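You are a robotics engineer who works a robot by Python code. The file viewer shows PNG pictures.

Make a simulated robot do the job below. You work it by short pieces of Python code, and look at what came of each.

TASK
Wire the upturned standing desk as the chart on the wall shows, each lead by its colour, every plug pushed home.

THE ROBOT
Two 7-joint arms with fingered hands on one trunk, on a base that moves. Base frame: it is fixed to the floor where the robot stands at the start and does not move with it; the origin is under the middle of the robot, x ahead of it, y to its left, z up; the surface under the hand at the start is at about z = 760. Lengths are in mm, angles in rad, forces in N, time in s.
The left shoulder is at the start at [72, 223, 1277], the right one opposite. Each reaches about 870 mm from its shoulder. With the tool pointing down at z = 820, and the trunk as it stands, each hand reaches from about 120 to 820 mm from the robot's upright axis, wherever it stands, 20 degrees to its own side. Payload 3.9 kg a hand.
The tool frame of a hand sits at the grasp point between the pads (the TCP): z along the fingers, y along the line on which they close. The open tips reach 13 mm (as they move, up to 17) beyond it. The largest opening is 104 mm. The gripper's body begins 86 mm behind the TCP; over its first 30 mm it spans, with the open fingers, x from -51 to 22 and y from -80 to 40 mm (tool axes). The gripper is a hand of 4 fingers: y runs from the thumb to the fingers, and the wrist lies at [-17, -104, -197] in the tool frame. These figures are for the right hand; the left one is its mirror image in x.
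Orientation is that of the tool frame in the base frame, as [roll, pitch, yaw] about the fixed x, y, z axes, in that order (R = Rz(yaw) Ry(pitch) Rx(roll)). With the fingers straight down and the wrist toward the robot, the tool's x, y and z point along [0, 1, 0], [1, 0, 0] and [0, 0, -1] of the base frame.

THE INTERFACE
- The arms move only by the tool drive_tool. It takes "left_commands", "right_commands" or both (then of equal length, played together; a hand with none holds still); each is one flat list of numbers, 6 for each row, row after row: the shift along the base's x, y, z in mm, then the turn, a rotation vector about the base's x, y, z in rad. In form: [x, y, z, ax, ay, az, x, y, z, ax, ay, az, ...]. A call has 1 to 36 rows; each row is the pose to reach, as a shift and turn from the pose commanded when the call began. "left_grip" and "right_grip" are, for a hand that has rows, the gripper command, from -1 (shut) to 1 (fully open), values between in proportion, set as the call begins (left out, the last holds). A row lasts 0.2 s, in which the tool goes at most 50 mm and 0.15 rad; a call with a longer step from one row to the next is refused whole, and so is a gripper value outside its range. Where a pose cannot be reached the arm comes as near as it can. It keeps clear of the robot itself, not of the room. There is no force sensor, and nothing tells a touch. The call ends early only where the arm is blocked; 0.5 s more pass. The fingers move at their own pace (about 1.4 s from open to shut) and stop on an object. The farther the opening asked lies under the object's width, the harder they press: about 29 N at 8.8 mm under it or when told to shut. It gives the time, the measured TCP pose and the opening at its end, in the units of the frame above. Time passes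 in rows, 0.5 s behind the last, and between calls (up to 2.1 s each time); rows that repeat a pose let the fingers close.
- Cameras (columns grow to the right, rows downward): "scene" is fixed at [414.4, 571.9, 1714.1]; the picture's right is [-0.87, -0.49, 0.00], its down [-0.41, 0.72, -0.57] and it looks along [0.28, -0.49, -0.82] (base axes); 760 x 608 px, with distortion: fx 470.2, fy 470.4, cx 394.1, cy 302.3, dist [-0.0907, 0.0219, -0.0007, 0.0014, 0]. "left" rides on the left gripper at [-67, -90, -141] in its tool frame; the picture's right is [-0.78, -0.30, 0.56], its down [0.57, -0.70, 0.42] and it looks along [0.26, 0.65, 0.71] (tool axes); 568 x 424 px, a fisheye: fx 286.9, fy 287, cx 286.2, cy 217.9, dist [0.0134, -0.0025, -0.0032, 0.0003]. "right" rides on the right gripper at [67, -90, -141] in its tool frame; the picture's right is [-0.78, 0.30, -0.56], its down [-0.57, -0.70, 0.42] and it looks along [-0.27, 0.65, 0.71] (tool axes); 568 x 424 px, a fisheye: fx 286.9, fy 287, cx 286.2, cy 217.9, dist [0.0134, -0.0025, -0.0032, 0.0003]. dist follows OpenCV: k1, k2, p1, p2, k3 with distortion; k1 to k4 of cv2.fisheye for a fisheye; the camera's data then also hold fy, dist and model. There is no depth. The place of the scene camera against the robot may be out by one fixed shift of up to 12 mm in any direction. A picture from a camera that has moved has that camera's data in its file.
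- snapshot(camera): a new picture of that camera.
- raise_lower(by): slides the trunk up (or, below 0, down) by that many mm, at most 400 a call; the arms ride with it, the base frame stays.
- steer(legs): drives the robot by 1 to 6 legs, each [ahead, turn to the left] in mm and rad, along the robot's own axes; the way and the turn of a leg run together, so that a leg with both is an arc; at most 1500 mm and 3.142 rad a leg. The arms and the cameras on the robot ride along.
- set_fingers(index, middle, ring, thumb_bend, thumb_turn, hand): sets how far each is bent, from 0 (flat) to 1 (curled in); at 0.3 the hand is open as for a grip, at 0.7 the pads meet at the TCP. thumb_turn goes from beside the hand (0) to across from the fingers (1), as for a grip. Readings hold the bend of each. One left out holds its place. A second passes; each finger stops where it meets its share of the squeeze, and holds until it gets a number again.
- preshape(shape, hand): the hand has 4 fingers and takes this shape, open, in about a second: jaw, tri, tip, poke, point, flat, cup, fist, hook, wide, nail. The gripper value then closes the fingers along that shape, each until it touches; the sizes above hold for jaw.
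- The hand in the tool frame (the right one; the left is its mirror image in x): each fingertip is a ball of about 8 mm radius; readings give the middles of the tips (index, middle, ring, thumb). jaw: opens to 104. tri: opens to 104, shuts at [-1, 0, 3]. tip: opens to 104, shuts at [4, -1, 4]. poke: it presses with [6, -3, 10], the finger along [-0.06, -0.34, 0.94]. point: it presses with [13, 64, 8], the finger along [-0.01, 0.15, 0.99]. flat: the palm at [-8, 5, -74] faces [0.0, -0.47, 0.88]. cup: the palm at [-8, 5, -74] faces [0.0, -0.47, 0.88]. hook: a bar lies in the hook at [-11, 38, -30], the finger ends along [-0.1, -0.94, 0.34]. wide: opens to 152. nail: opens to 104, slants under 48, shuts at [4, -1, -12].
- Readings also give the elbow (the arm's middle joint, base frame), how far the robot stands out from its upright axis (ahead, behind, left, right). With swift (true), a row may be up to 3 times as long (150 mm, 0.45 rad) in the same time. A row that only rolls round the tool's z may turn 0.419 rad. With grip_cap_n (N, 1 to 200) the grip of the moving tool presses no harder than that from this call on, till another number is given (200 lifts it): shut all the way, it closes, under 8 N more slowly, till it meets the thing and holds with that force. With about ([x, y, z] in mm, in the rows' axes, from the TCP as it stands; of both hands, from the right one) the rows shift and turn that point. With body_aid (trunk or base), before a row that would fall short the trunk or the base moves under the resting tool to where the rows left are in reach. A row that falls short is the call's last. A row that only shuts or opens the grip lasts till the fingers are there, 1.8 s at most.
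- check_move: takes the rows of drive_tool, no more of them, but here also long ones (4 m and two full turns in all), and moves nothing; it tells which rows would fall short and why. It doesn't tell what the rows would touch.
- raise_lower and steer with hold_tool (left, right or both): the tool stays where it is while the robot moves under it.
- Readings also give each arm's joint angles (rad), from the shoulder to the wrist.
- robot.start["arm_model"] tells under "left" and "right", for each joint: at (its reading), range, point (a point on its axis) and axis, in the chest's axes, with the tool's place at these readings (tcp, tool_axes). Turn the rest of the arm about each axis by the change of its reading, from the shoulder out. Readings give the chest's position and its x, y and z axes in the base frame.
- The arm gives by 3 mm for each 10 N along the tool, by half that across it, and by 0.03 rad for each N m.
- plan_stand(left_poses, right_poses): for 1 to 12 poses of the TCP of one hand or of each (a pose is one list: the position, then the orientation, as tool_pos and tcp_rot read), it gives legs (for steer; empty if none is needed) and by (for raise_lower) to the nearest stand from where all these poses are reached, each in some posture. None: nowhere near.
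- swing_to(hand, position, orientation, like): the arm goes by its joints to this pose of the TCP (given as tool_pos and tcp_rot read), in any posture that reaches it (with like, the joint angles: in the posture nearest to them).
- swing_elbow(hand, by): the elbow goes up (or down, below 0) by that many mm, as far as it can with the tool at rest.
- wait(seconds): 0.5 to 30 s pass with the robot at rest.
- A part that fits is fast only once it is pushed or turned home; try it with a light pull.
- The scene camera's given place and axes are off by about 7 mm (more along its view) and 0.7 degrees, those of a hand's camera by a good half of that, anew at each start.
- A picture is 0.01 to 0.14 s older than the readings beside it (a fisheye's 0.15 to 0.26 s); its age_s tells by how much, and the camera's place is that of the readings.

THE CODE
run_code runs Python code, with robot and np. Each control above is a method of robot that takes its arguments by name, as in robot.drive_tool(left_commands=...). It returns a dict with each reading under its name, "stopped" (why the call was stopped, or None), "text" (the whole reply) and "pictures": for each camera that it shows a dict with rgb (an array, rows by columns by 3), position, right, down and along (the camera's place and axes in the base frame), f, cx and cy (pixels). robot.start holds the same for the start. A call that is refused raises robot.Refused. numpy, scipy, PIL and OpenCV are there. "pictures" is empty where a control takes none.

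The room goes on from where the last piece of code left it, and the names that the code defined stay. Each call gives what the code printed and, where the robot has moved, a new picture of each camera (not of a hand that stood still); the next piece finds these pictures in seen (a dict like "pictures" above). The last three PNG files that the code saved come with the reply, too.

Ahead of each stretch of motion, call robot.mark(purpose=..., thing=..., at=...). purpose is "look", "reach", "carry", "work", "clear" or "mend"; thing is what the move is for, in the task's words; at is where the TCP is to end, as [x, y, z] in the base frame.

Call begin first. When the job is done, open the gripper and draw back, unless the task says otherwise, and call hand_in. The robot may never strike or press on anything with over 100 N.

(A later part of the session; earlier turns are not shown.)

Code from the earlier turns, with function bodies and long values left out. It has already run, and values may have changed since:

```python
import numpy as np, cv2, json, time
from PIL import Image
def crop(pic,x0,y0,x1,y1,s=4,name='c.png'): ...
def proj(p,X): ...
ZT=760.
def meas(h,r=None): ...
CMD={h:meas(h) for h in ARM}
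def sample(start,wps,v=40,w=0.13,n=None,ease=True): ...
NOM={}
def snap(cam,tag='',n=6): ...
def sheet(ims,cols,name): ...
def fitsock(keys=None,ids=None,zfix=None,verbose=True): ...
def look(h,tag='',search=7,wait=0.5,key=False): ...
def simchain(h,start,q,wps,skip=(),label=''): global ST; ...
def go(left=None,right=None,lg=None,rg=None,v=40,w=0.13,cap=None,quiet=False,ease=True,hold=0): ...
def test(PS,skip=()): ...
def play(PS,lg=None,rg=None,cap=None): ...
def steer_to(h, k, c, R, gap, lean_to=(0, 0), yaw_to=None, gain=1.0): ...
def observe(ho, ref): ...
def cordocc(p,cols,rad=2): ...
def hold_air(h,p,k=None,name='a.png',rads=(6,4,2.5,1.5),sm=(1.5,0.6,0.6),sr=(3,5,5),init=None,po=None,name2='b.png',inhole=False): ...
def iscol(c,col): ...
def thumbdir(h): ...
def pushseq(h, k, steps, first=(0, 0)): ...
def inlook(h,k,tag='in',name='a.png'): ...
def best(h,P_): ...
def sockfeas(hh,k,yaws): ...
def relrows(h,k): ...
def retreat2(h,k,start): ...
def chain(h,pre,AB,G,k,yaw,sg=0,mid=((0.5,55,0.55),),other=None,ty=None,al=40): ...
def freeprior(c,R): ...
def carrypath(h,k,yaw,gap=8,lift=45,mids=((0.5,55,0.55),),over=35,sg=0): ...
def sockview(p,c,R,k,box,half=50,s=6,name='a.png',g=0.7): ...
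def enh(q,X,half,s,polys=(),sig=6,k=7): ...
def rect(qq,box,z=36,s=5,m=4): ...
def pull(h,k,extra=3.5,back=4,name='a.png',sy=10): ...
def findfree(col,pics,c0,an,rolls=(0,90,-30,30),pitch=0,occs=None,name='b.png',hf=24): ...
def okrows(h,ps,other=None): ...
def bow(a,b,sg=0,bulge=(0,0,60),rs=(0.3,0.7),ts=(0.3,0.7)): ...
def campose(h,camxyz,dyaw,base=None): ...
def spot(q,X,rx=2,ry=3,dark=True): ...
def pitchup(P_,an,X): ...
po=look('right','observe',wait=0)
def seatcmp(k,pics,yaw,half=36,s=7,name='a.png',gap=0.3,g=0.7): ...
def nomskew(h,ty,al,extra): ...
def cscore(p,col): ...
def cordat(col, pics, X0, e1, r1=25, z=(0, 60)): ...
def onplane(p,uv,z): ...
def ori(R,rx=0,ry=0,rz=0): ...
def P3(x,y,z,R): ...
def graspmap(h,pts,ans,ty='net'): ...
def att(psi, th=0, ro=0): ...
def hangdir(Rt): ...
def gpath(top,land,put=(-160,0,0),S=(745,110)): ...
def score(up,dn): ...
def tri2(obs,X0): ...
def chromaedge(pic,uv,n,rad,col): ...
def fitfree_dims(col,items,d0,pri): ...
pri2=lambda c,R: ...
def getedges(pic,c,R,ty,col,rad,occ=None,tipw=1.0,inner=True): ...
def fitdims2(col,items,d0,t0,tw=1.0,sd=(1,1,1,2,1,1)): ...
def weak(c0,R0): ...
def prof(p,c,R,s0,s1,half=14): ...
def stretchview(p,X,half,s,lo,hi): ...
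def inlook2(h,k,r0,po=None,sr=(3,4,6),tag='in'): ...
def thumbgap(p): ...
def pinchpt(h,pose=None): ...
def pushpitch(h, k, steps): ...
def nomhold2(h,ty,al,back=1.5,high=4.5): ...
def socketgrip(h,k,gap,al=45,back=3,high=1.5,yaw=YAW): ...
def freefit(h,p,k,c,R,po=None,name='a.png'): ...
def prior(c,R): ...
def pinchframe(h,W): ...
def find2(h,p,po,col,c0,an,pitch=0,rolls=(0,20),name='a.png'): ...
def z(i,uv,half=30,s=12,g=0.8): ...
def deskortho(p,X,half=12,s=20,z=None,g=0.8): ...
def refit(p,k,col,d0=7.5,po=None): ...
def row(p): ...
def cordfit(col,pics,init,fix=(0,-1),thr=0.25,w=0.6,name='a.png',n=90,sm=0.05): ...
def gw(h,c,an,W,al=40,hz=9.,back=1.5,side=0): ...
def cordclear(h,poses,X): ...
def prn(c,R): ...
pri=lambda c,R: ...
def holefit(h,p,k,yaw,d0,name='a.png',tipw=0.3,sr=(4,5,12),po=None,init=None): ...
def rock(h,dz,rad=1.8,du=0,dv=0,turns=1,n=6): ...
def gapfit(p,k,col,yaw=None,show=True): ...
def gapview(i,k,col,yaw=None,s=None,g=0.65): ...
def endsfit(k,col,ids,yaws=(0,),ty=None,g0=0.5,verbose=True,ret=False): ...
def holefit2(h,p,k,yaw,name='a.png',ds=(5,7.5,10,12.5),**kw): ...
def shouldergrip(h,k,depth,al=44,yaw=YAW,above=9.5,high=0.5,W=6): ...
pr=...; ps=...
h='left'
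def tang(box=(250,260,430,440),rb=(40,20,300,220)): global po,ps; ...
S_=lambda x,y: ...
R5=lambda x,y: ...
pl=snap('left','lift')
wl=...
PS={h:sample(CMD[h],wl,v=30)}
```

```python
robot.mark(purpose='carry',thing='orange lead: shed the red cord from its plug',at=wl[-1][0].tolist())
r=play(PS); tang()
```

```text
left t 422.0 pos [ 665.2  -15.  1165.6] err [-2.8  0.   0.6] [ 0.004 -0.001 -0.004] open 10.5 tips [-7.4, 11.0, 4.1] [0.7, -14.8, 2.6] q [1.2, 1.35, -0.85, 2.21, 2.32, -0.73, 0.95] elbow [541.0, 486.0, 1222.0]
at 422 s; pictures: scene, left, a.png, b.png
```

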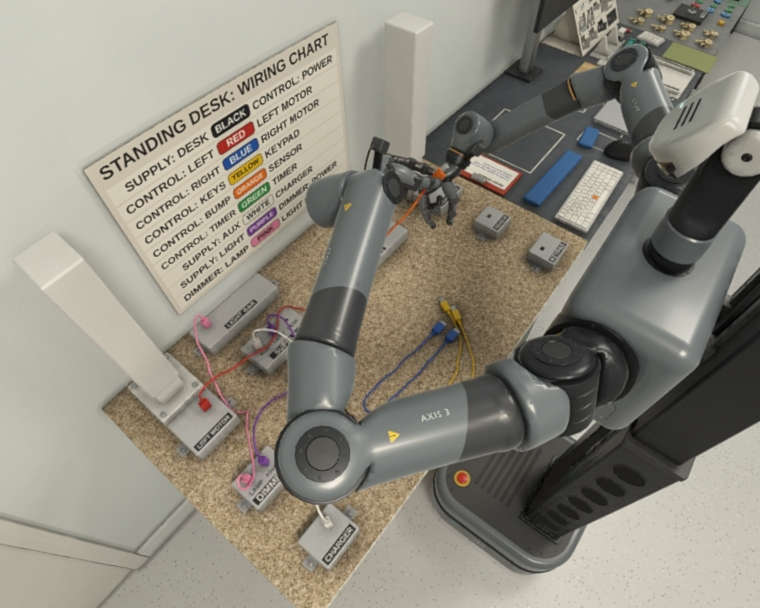

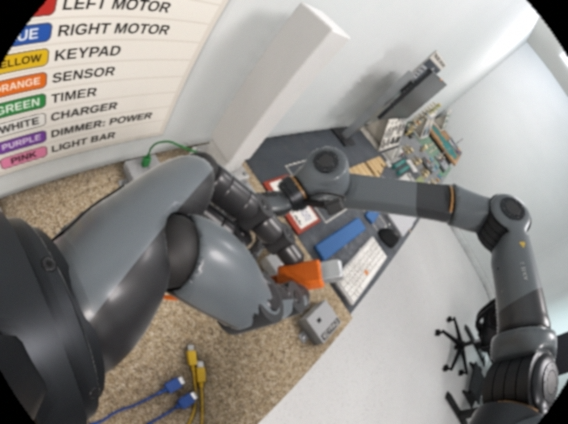

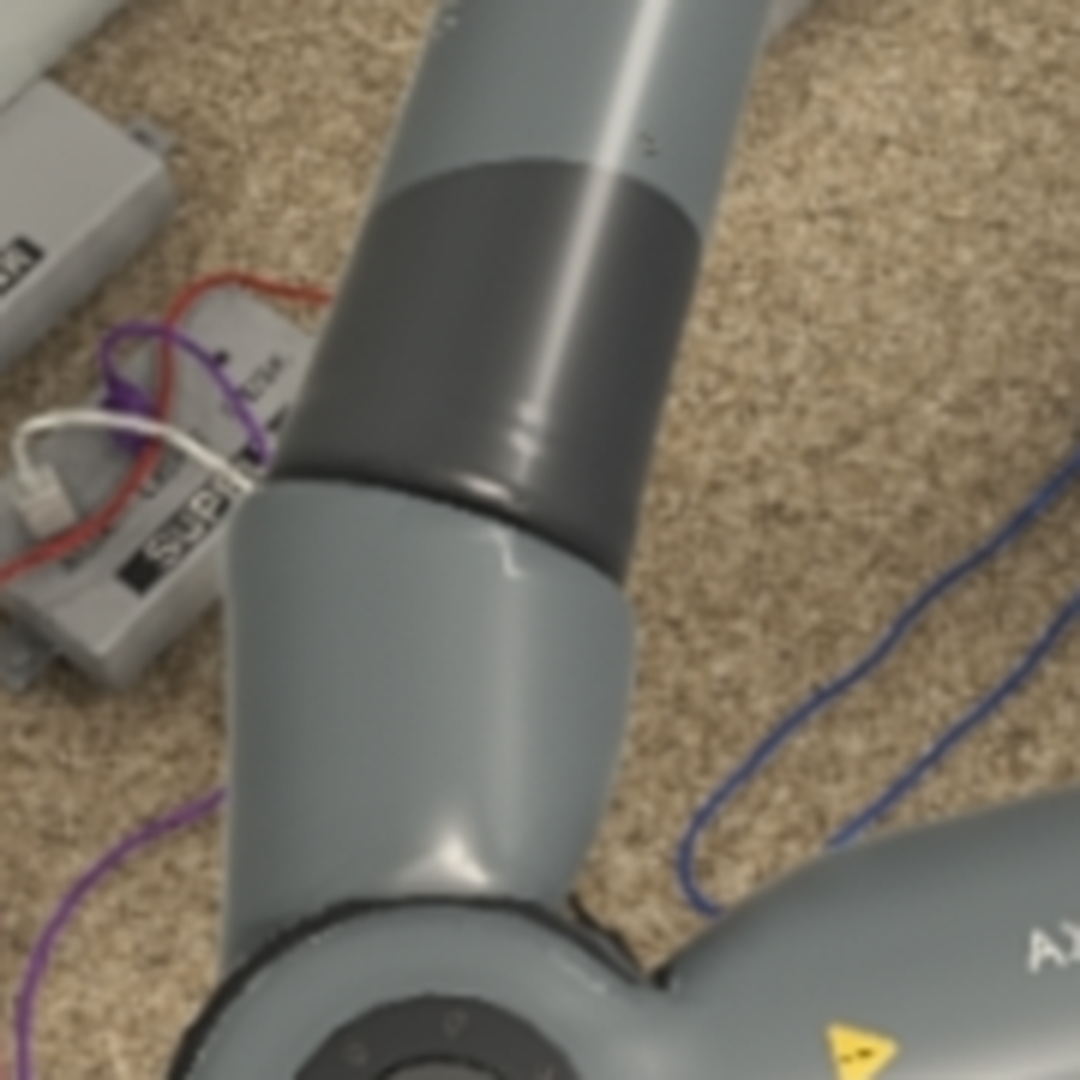

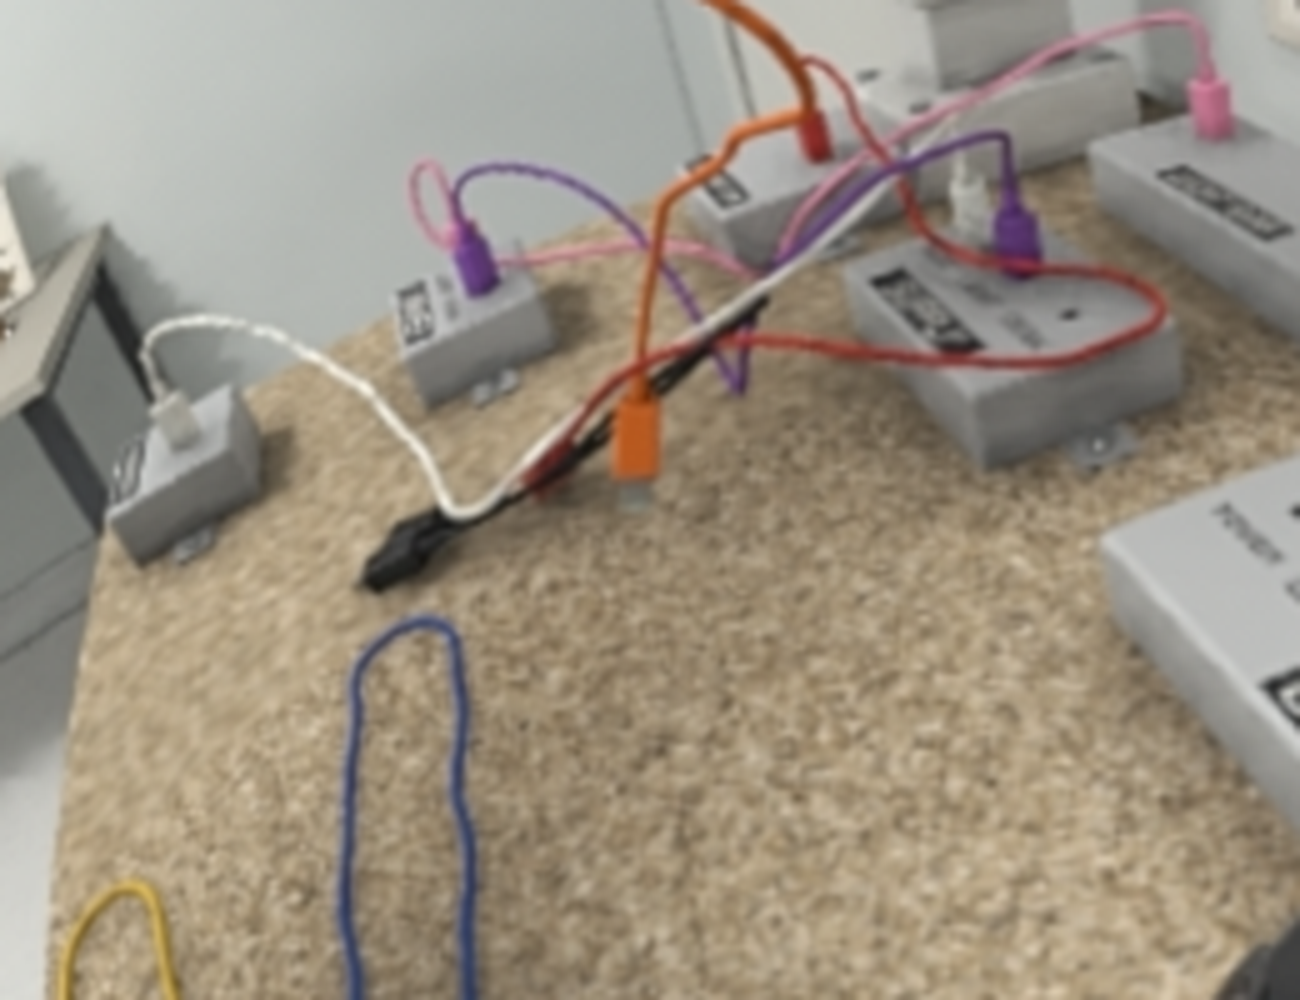

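```python
wl=[(np.array([600,-100,1115.]),att(222,26)),(np.array([555,-170,1105.]),att(222,24))]
PS={h:sample(CMD[h],wl,v=26)}; ok=test(PS)
for P_ in PS[h][-1:]:
    print('left wrist',P_[0]+P_[1]@[17,-104,-197],'cam',P_[0]+P_[1]@NOM['left'][0])
print('right wrist',CMD['right'][0]+CMD['right'][1]@[-17,-104,-197],'cam',pr['position'],'elbow',ST['right_elbow'],ST['chest position'],ST['stands out'])
```

```text
left
 clear: [('elbow', (303.3, 'plug charger', 9)), ('wrist', (312.8, 'wall', 0)), ('palm', (314.8, 'wall', 0)), ('ringPIP', (318.6, 'desk', 9)), ('flange', (319.2, 'wall', 0))]
 ik: maxerr 0.0 0.000 minmargin 0.10 qend [ 1.268  0.837 -1.168  2.369  1.114 -0.658  1.915] elbow [ 625.  372. 1167.]
  10 rows; every row is in reach
left wrist [ 601.452   22.751 1207.973] cam [ 565.81   -63.142 1249.688]
right wrist [ 715.165 -334.329 1050.913] cam [ 671.527 -241.669 1050.85 ] elbow [436.3, -421.9, 1233.0] [239.3, 60.2, 1180.3] [585.0, 235.0, 526.0, 530.0]
at 422 s; pictures: scene
```

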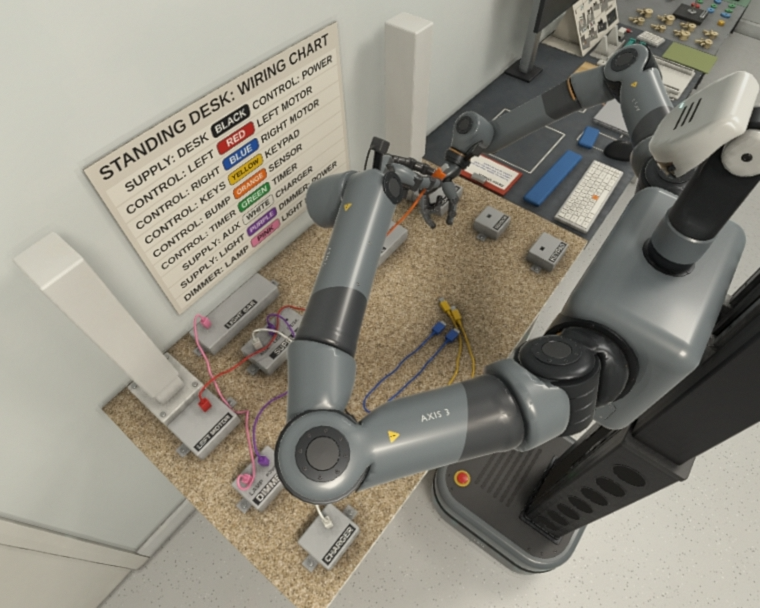

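```python
robot.mark(purpose='carry',thing='orange lead: shed the red cord from its plug',at=wl[-1][0].tolist())
r=play(PS); tang(box=(230,240,470,460))
```

```text
left t 425.0 pos [ 556.2 -170.7 1105.8] err [ 1.2 -0.7  0.8] [-0.002  0.001  0.004] open 10.0 tips [-7.4, 11.0, 4.1] [0.7, -14.8, 2.6] q [1.42, 0.9, -1.31, 2.37, 1.08, -0.52, 2.02] elbow [625.0, 372.0, 1211.0]
at 426 s; pictures: scene, left, a.png, b.png
```

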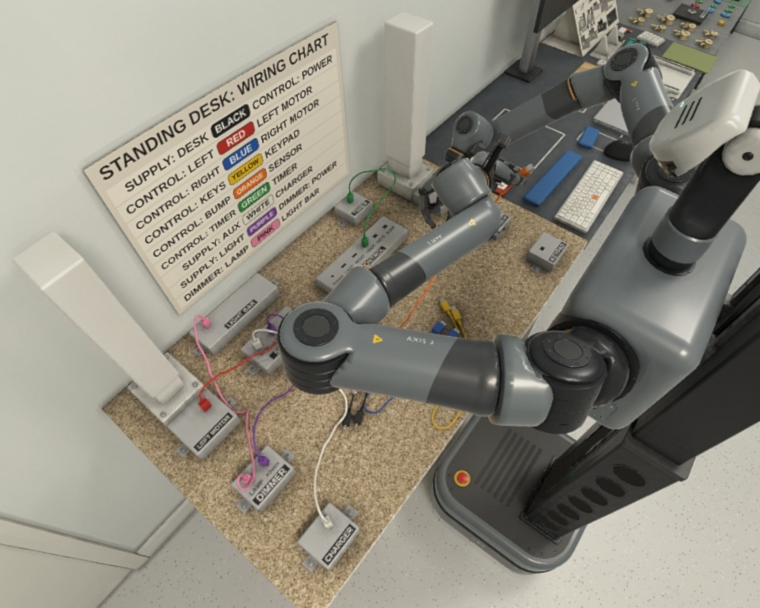

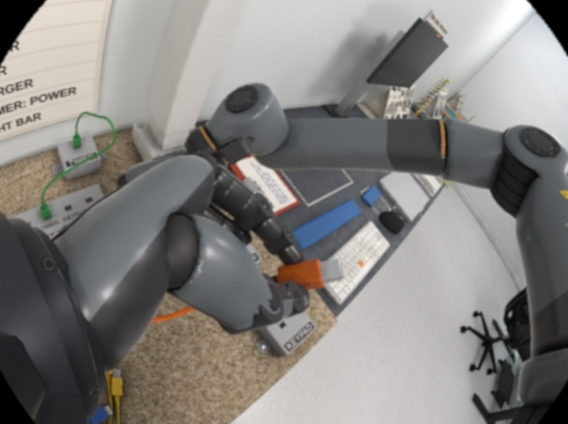

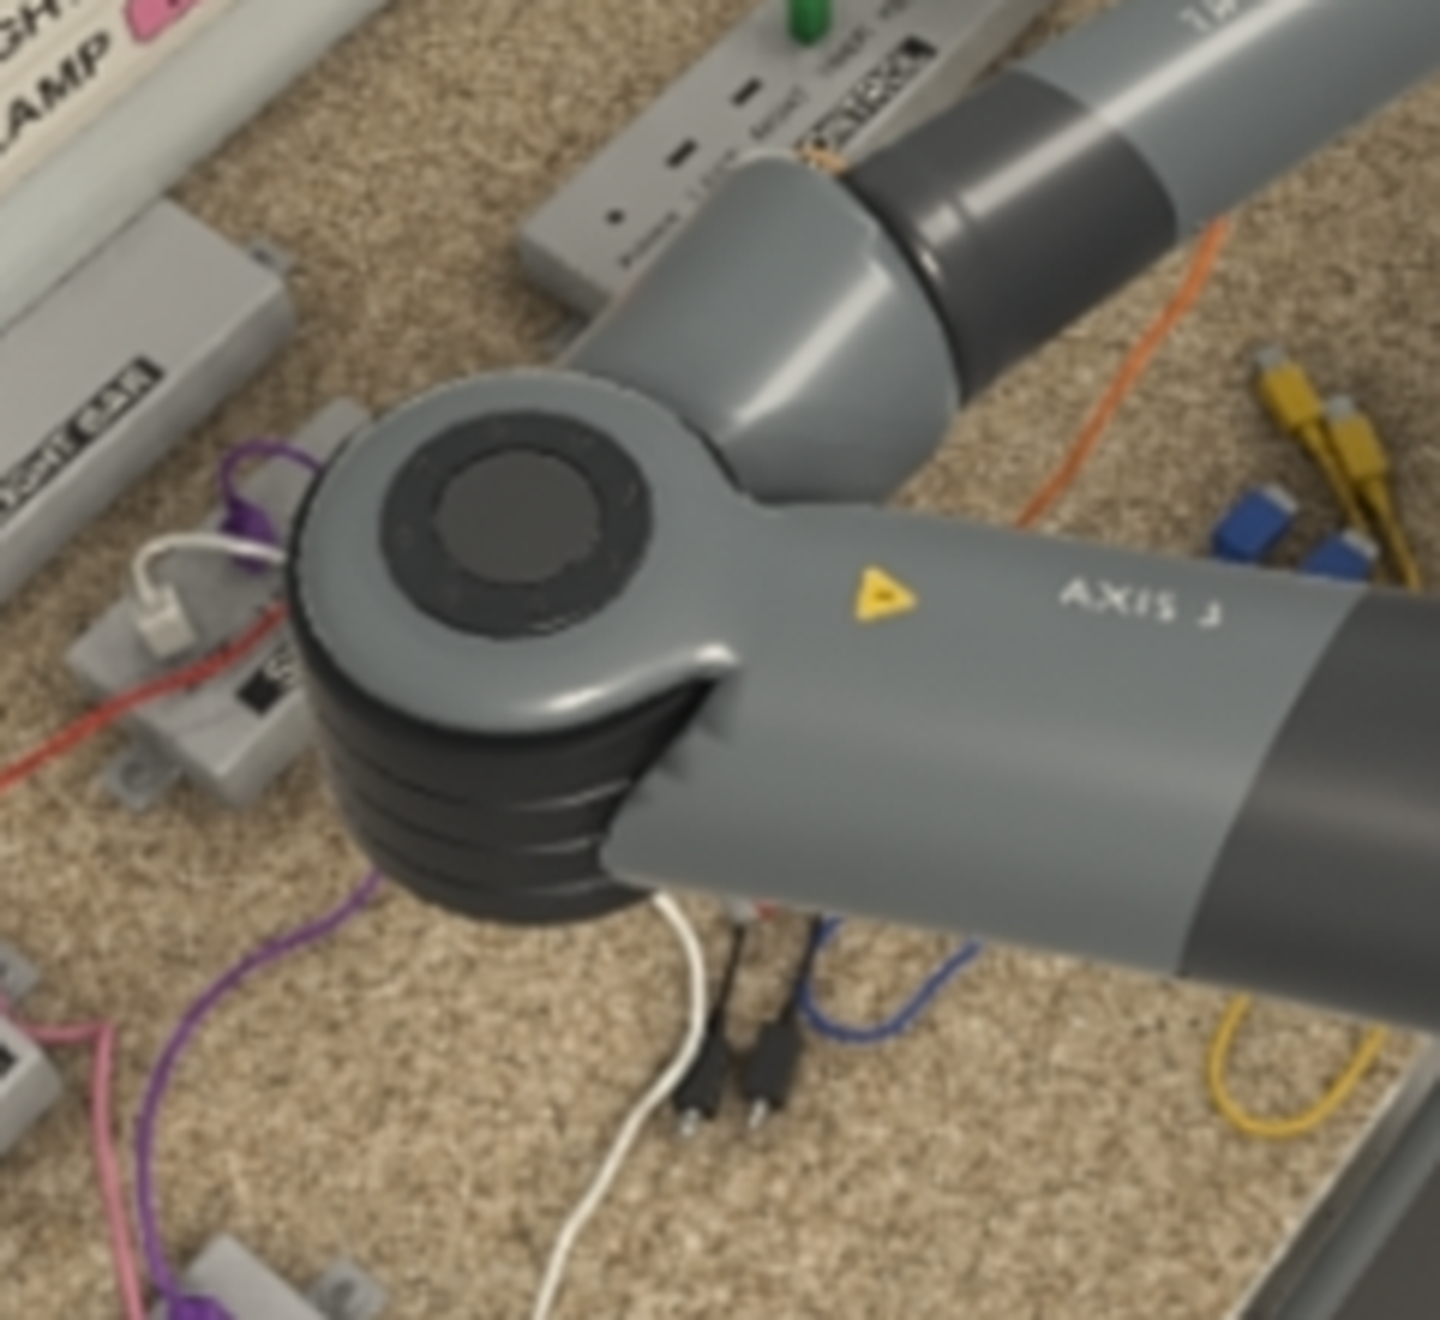

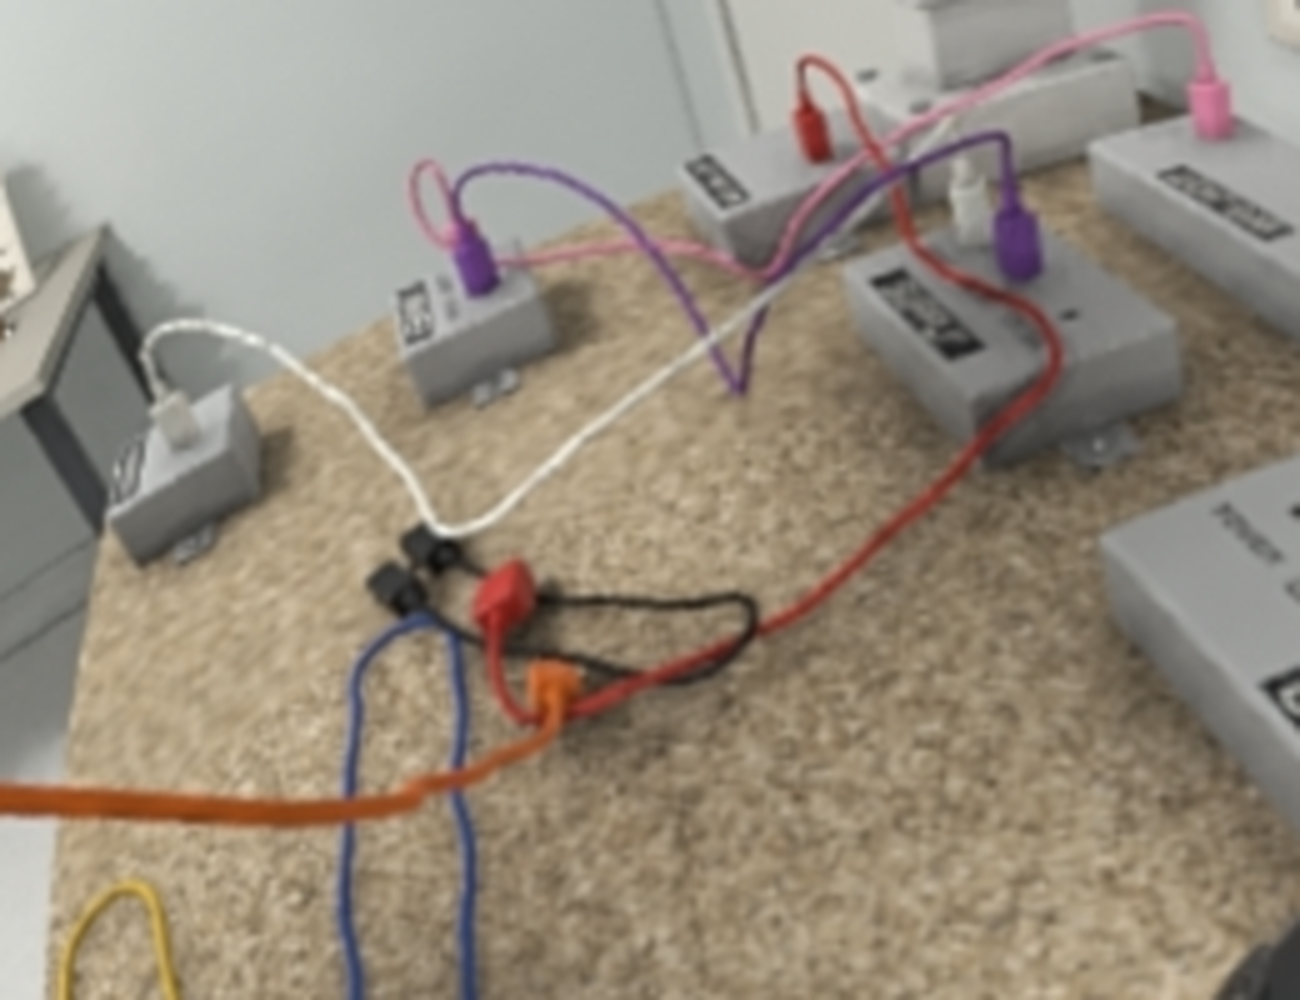

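```python
for hh in (7,20,35,50,65):
    X=onplane(po,R5(555,683),ZT+hh); print(hh,X.round(),'to hand %.0f'%np.linalg.norm(X-meas('left')[0]),'range %.0f'%np.linalg.norm(X-po['position']),'scene px',proj(ps,X).round())
print('red B',onplane(po,R5(503,595),ZT+12),'black bend',onplane(po,R5(752,615),ZT+10))
crop(po,105,115,205,185,12,'b.png')
```

```text
7 [682. 177. 767.] to hand 501 range 506 scene px [373. 365.]
20 [681. 158. 780.] to hand 479 range 483 scene px [378. 356.]
35 [681. 136. 795.] to hand 454 range 456 scene px [383. 345.]
50 [680. 114. 810.] to hand 428 range 429 scene px [388. 334.]
65 [680.  91. 825.] to hand 403 range 403 scene px [393. 323.]
red B [681.579 238.568 772.127] black bend [748.715 148.704 770.127]
at 426 s; pictures: b.png
```

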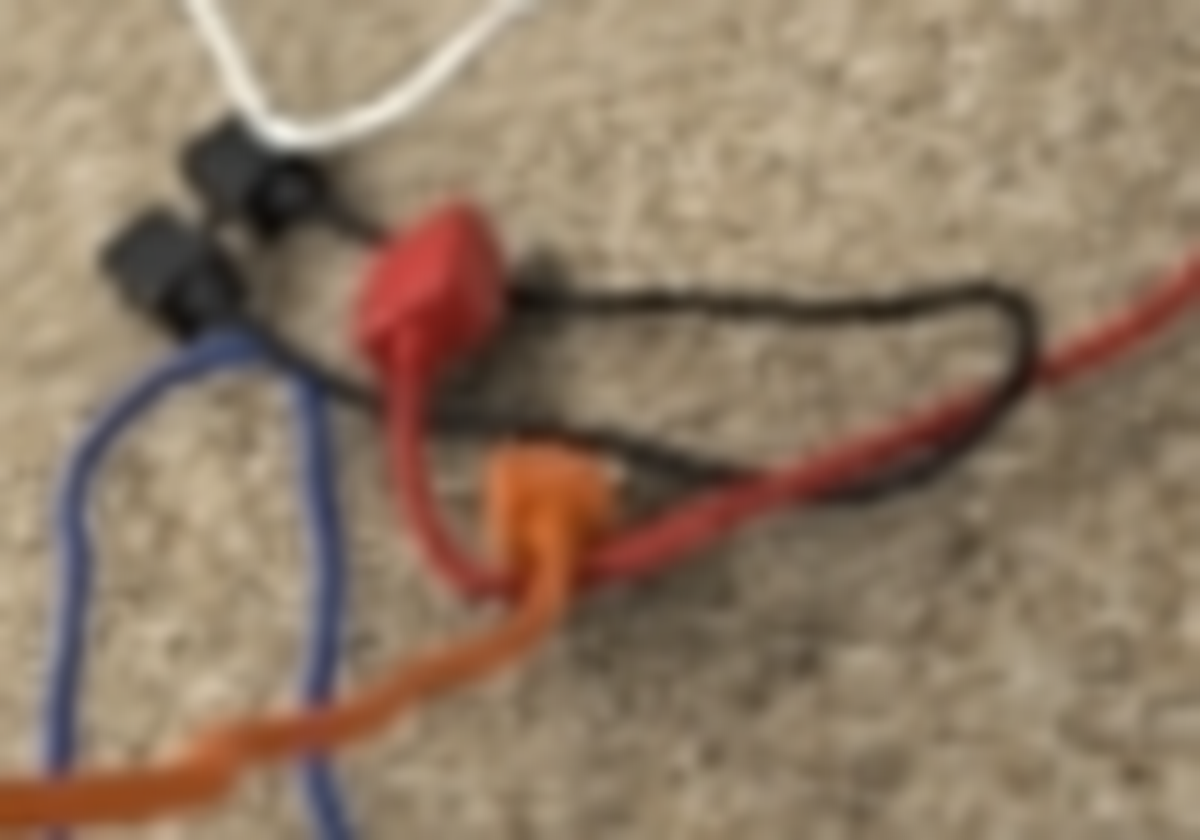

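```python
wl=[(np.array([640,20,1160.]),att(224,30)),(np.array([700,190,1215.]),att(226,34)),(np.array([712,225,1275.]),att(226,35)),(np.array([712,215,1325.]),att(226,36))]
PS={h:sample(CMD[h],wl,v=38)}; ok=test(PS)
if ok:
    robot.mark(purpose='carry',thing='orange lead out of the tangle',at=wl[-1][0].tolist())
    r=play(PS); tang(box=(230,240,470,460))
```

```text
left
 clear: [('wrist', (207.6, 'Lcol', 10)), ('flange', (219.8, 'Lcol', 11)), ('palm2', (235.1, 'Lcol', 11)), ('palm', (240.8, 'Lcol', 11)), ('ringK', (257.5, 'Lcol', 12))]
 ik: maxerr 0.0 0.000 minmargin 0.05 qend [ 0.711  1.271  0.179  1.756  2.442 -1.555  1.044] elbow [ 507.  512. 1162.]
  15 rows; every row is in reach
left t 429.5 pos [ 712.7  214.4 1326.1] err [ 0.7 -0.6  1.1] [-0.002 -0.001  0.003] open 9.4 tips [-7.4, 9.7, 3.6] [-1.4, -14.1, 3.2] q [0.71, 1.44, 0.07, 1.74, 2.59, -1.47, 0.93] elbow [480.0, 526.0, 1199.0]
at 432 s; pictures: scene, left, a.png, b.png
```

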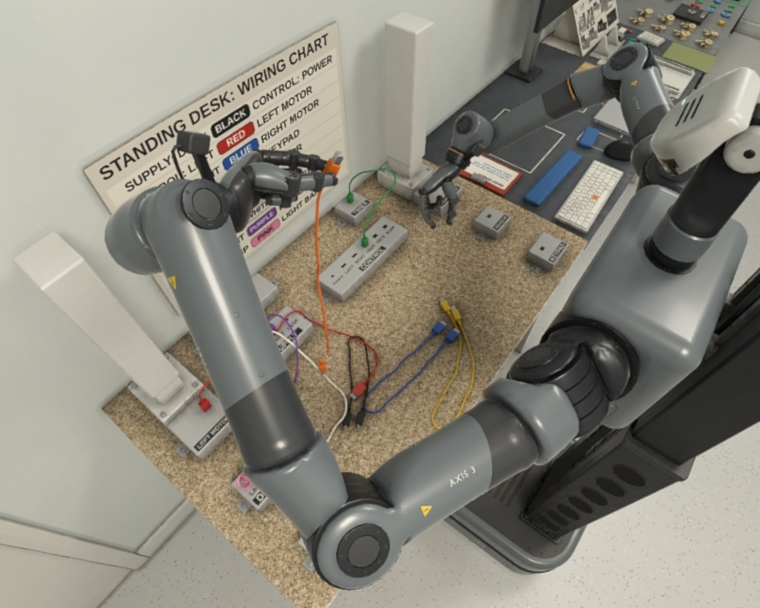

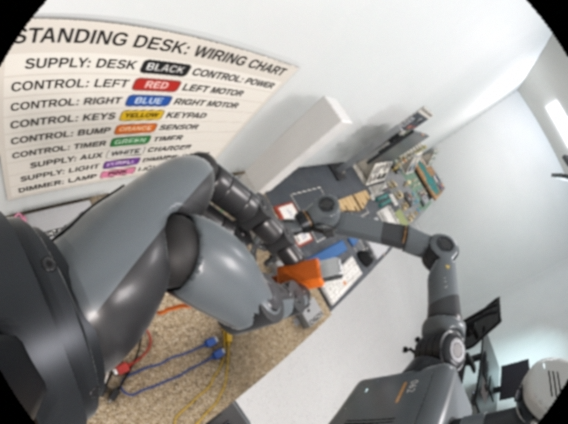

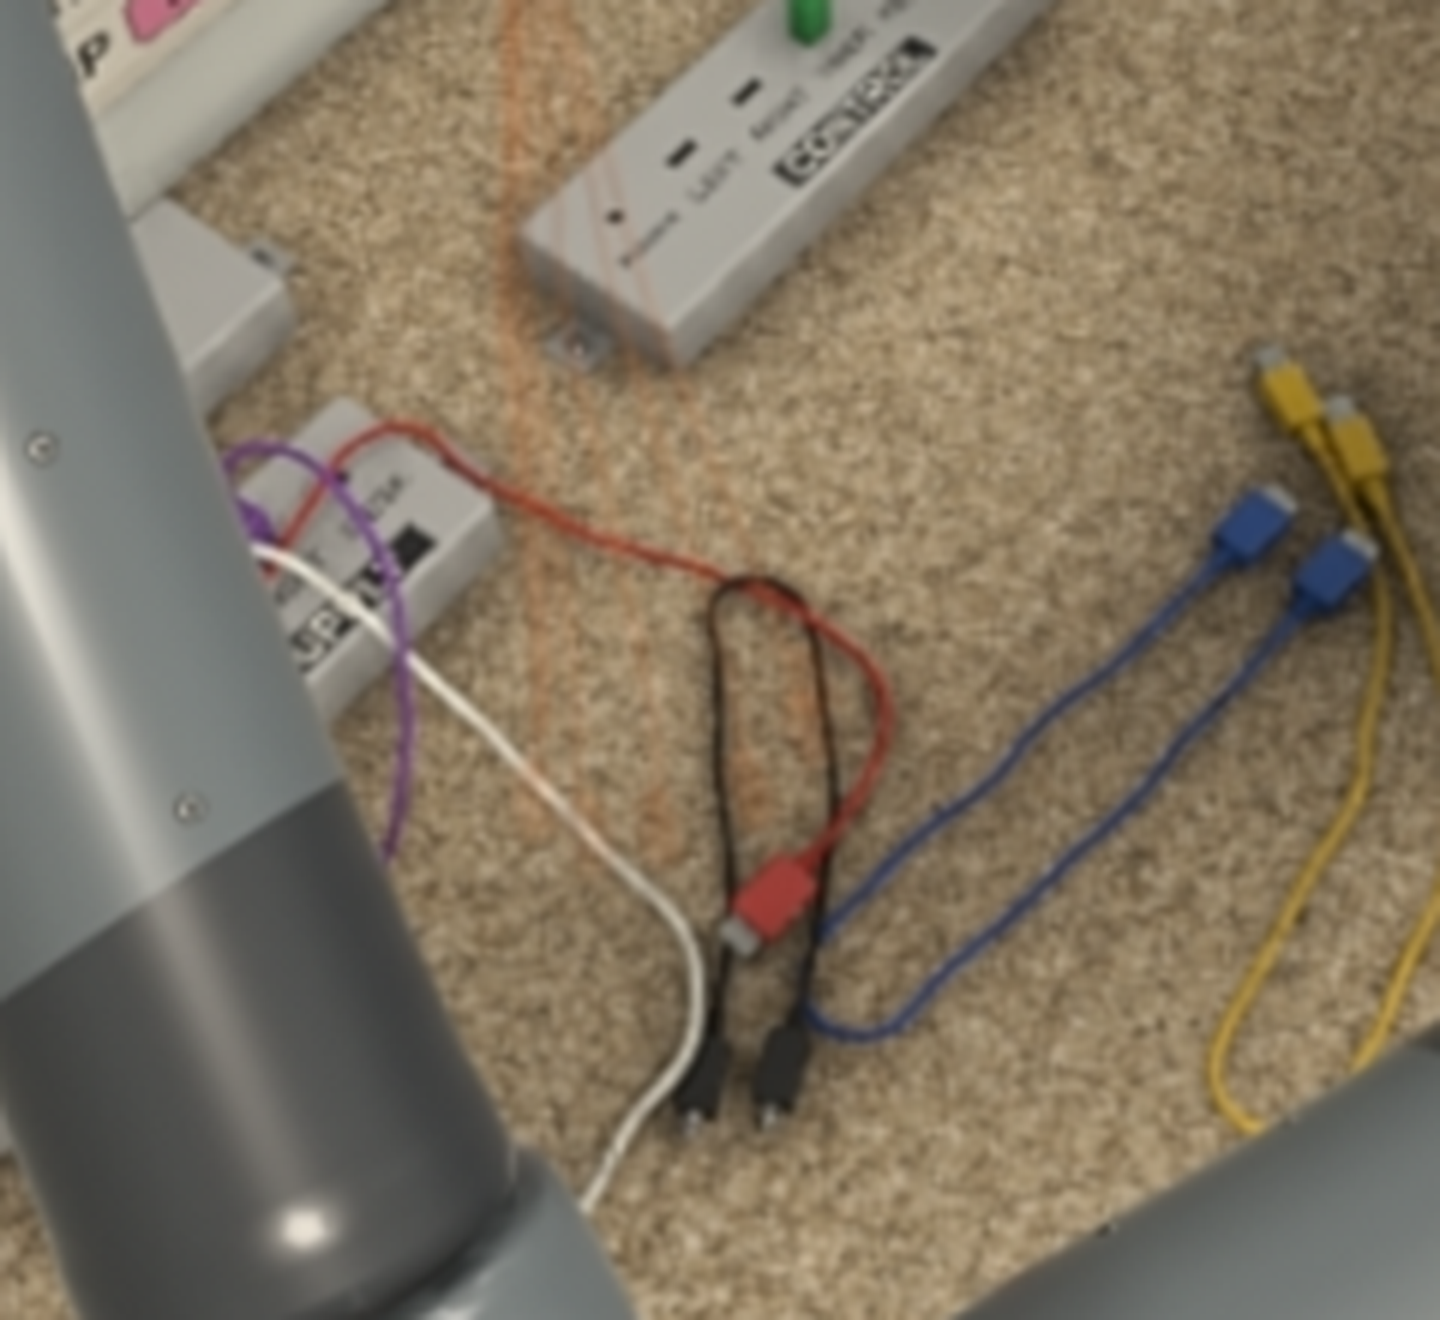

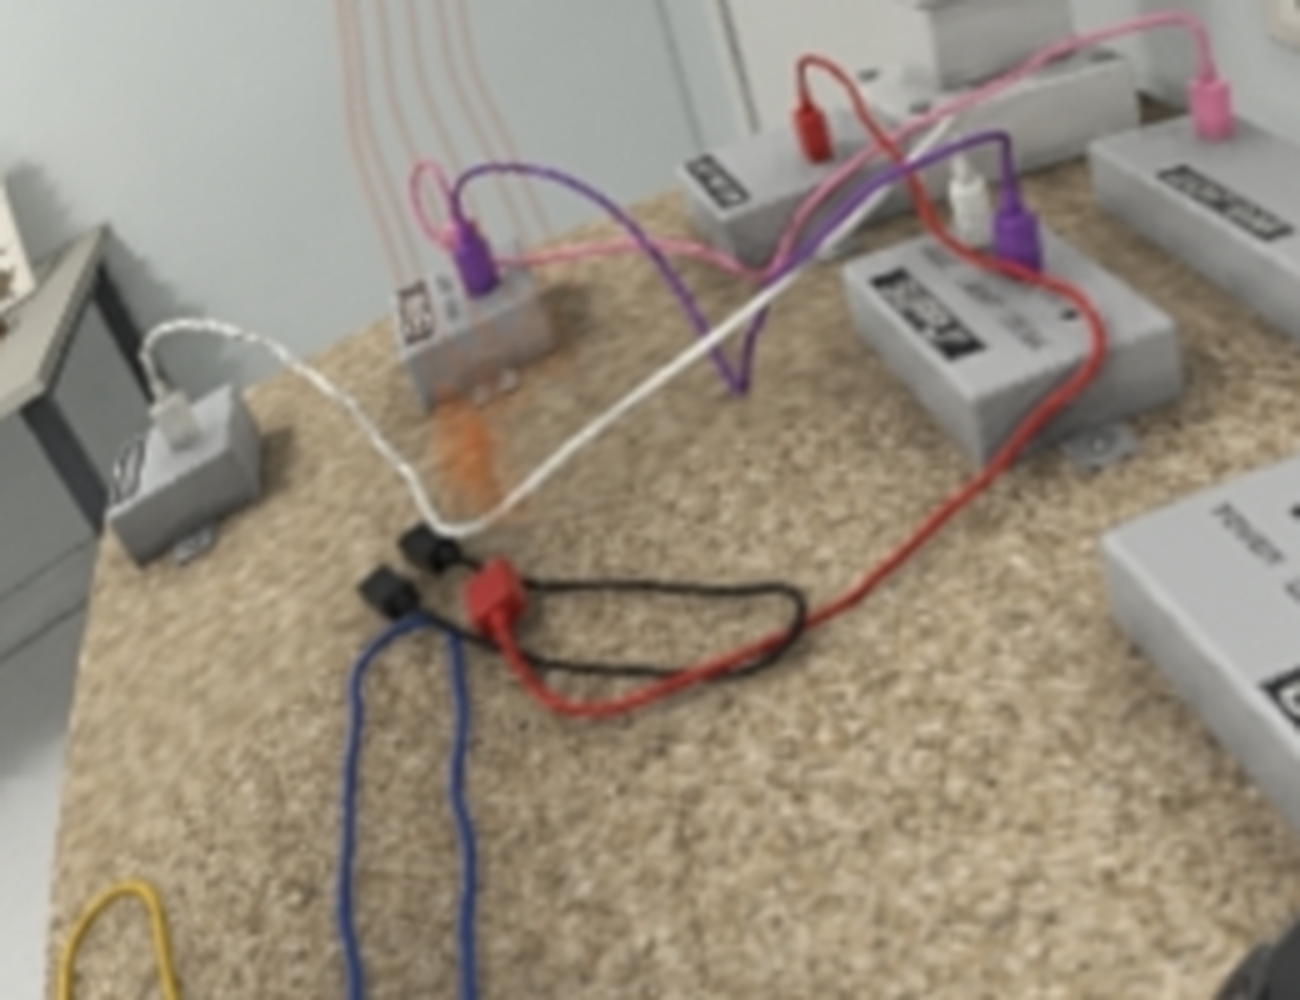

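```python
Wt=gw('right',np.array([655,-330,0.]),175,15,38,135)
wl=[(np.array([690,10,1325.]),att(222,35)),(np.array([650,-185,1310.]),att(215,33))]
w2=[(np.array([655,-190,1262.]),att(212,32)),(np.array([760,-175,1195.]),att(205,24)),(np.array([850,-150,1085.]),att(200,14))]
PS={'left':sample(CMD[h],wl,n=14),'right':sample(CMD['right'],[Wt],n=8)}
PS['left']+=sample(wl[-1],w2,v=26); ok=test(PS)
print('right wrist',Wt[0]+Wt[1]@[-17,-104,-197],'cam',Wt[0]+Wt[1]@NOM['right'][0]); P_=w2[-1]; print('left wrist',P_[0]+P_[1]@[17,-104,-197])
ims=[]
for i in range(4):
    r_=robot.snapshot(camera='right'); ims.append(cv2.resize(r_['pictures']['right']['rgb'][20:200,60:240],(450,450))); print(r_.get('time'))
sheet(ims,4,'a.png')
```

```text
left
 clear: [('wrist', (59.7, 'wall', 27)), ('flange', (77.5, 'wall', 27)), ('palm', (91.2, 'wall', 27)), ('palm2', (92.2, 'wall', 27)), ('wrist5', (94.9, 'wall', 27))]
 ik: maxerr 0.2 0.001 minmargin 0.33 qend [ 1.589  0.096 -0.546  0.364  1.735 -1.494  0.05 ] elbow [ 623.  149. 1213.]
right
 clear: [('wrist', (60.3, 'Rcol', 27)), ('flange', (83.9, 'Rcol', 7)), ('ringPIP', (99.7, 'rmotor', 5)), ('idxDIP', (101.5, 'sensor', 27)), ('wrist5', (106.2, 'Rcol', 26))]
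 ik: maxerr 0.0 0.000 minmargin 0.45 qend [ 1.1    1.261 -1.583  1.079 -0.661  1.56   1.872] elbow [ 438. -425. 1178.]
  28 rows; every row is in reach
right wrist [ 758.81  -451.817 1055.921] cam [ 669.263 -403.309 1059.961]
left wrist [ 946.138    4.349 1214.799]
None
None
None
None
at 435 s; pictures: scene, a.png
```

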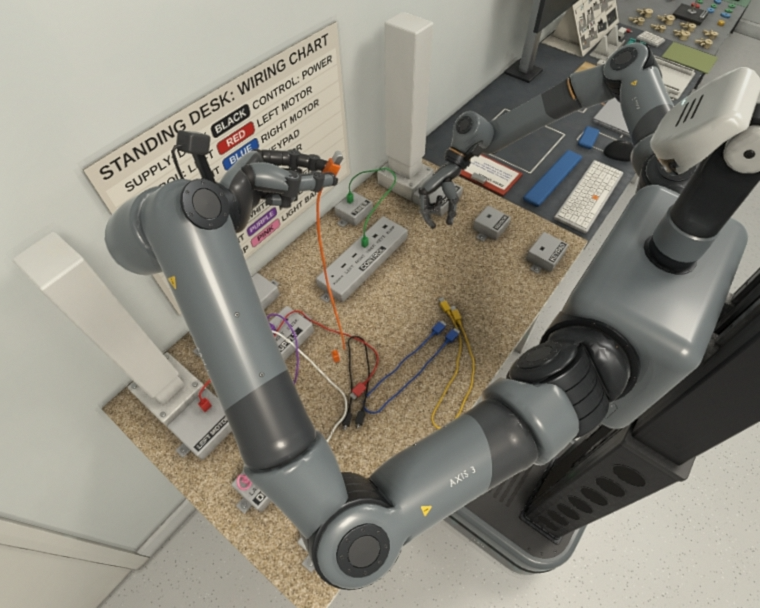

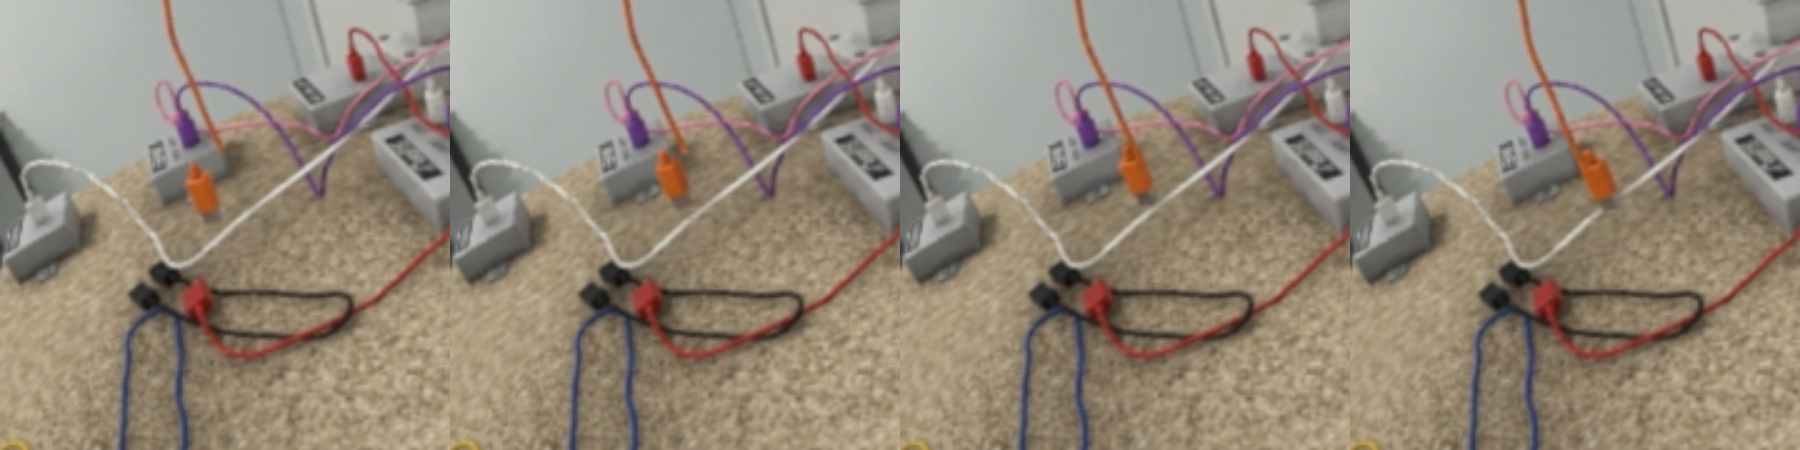

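```python
wl=[(np.array([680,10,1325.]),att(222,35)),(np.array([632,-200,1310.]),att(218,33))]
w2=[(np.array([636,-203,1258.]),att(217,32)),(np.array([735,-185,1200.]),att(216,25)),(np.array([815,-150,1095.]),att(215,15))]
PS={'left':sample(CMD[h],wl,n=14),'right':sample(CMD['right'],[Wt],n=8)}
PS['left']+=sample(wl[-1],w2,v=26); ok=test(PS)
if ok:
    robot.mark(purpose='carry',thing='orange lead: lay its second plug within the right hand\'s reach',at=w2[-1][0].tolist())
    r=play(PS); pr=look('right','orange laid'); ps=snap('scene','laid'); Image.fromarray(pr['rgb']).resize((1136,848),Image.LANCZOS).save('b.png')
```

```text
left
 clear: [('wrist', (138.2, 'wall', 26)), ('palm', (142.4, 'wall', 26)), ('ringK', (143.9, 'wall', 26)), ('flange', (145.0, 'wall', 26)), ('palm2', (152.3, 'wall', 26))]
 ik: maxerr 0.0 0.000 minmargin 0.35 qend [ 1.225  0.452 -0.722  1.349  1.665 -1.18   0.726] elbow [ 638.  276. 1132.]
right
 clear: [('wrist', (60.3, 'Rcol', 26)), ('flange', (83.9, 'Rcol', 7)), ('ringPIP', (99.7, 'rmotor', 5)), ('idxDIP', (101.5, 'sensor', 26)), ('wrist5', (106.2, 'Rcol', 26))]
 ik: maxerr 0.0 0.000 minmargin 0.45 qend [ 1.101  1.261 -1.585  1.08  -0.66   1.559  1.872] elbow [ 438. -425. 1178.]
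  27 rows; every row is in reach
left t 443.0 pos [ 814.8 -149.2 1094.4] err [-0.2  0.8 -0.6] [0.001 0.001 0.001] open 9.7 tips [-8.4, 11.8, 3.9] [0.0, -15.1, 2.7] q [1.33, 0.55, -0.89, 1.35, 1.84, -1.07, 0.71] elbow [646.0, 289.0, 1164.0]
right t 443.0 pos [ 662.7 -330.   896.7] err [0.7 0.3 1.3] [-0.002  0.005 -0.001] open 26.3 tips [9.7, 19.1, 3.7] [-0.4, -20.5, 3.3] q [1.38, 1.25, -2.05, 1.12, -0.41, 1.48, 1.76] elbow [454.0, -413.0, 1215.0]
view 265 orange laid n [117, 76, 48, 56, 59, 25, 13, 5, 11, 12] res 0.29 ZT 760.14 dp [ 0.316  1.126 -0.538 -0.191  0.275 -0.115] est-cmd [ 1.084 -0.078  0.671] [-1.32   3.039  0.285] read-cmd [0.724 0.32  1.328]
at 444 s; pictures: scene, right, left, b.png
```

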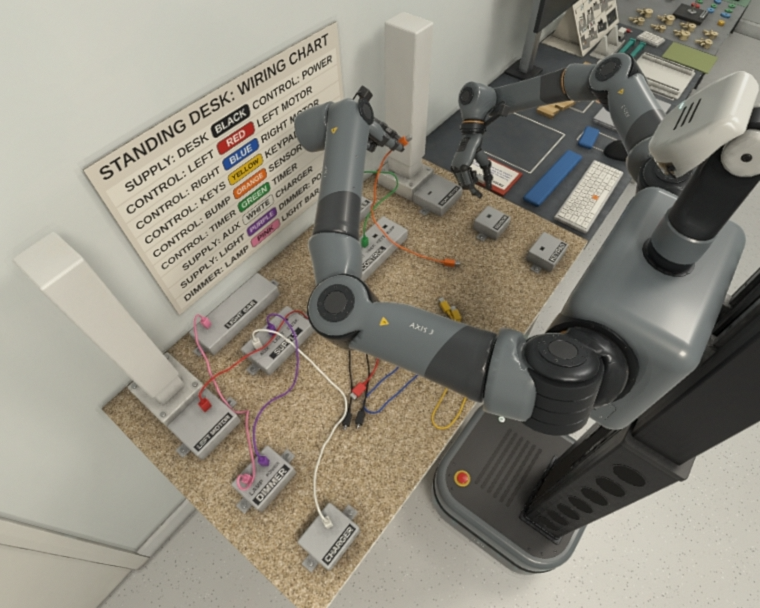

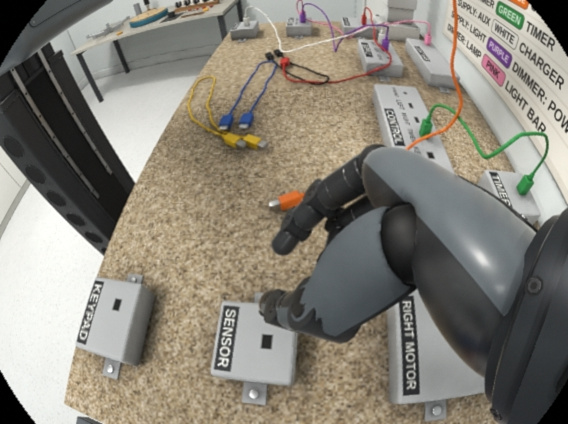

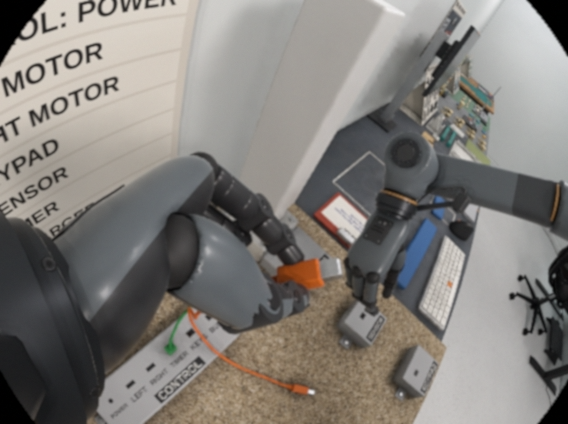

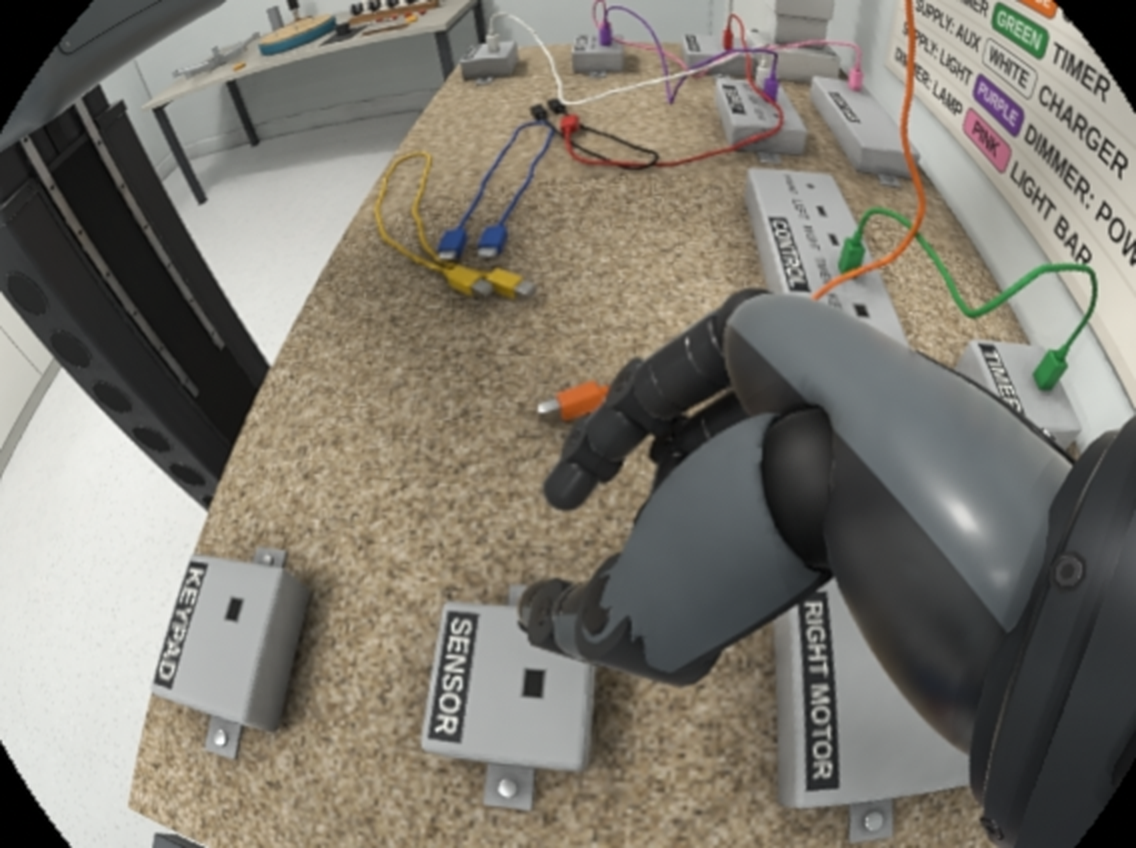

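```python
pl=look('left','orange laid',wait=0)
fitsock(['sensor','keypad'],ids=[pr['id'],pl['id'],77,79,163,155,158],zfix=36)
X=onplane(pr,(290.5,200.5),ZT+7); print(X,onplane(ps,(448,262),ZT+7),onplane(pl,(300,389),ZT+7))
cO2,RO2=findfree('orange',[pr,pl,ps],X,197,rolls=(0,90,-30,30,60),name='b.png')
```

```text
view 267 orange laid n [89, 6, 59, 6, 48, 34, 9, 11, 7] res 0.14 ZT 760.15 dp [ 0.701  0.363 -0.063 -0.568 -0.257  1.324] est-cmd [-0.658  0.298  0.595] [-0.752 -0.055  2.779] read-cmd [-0.3  0.6 -0.3]
sensor [ 635.97  -352.432  796.167] h 36.02 [(265, 0.14), (77, 0.24), (79, 0.39), (155, 0.34), (158, 0.38)] [ 8.8 12.8]
keypad [ 469.116 -315.663  796.159] h 36.01 [(265, 0.44), (267, 0.16), (77, 0.09), (79, 0.1), (163, 0.26)] [ 8.8 12.8]
[ 666.508 -172.291  767.15 ] [ 668.086 -172.762  767.15 ] [ 662.813 -173.112  767.15 ]
orange 0 [ 665.3 -172.2  768.7] h 8.5 yaw -161.0 pitch -0.6 roll 10.8 res 0.17 [57, 24, 22]
orange 90 [ 665.1 -172.2  768.6] h 8.4 yaw -161.0 pitch -0.6 roll 90.0 res 0.20 [57, 23, 21]
orange -30 [ 665.3 -172.2  768.7] h 8.5 yaw -161.0 pitch -0.6 roll 10.8 res 0.17 [57, 24, 22]
orange 30 [ 665.2 -172.3  768.8] h 8.6 yaw -160.7 pitch -1.0 roll 5.1 res 0.30 [56, 25, 22]
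orange 60 [ 665.1 -172.2  768.6] h 8.4 yaw -161.0 pitch -0.6 roll 90.0 res 0.20 [57, 23, 21]
at 444 s; pictures: b.png
```

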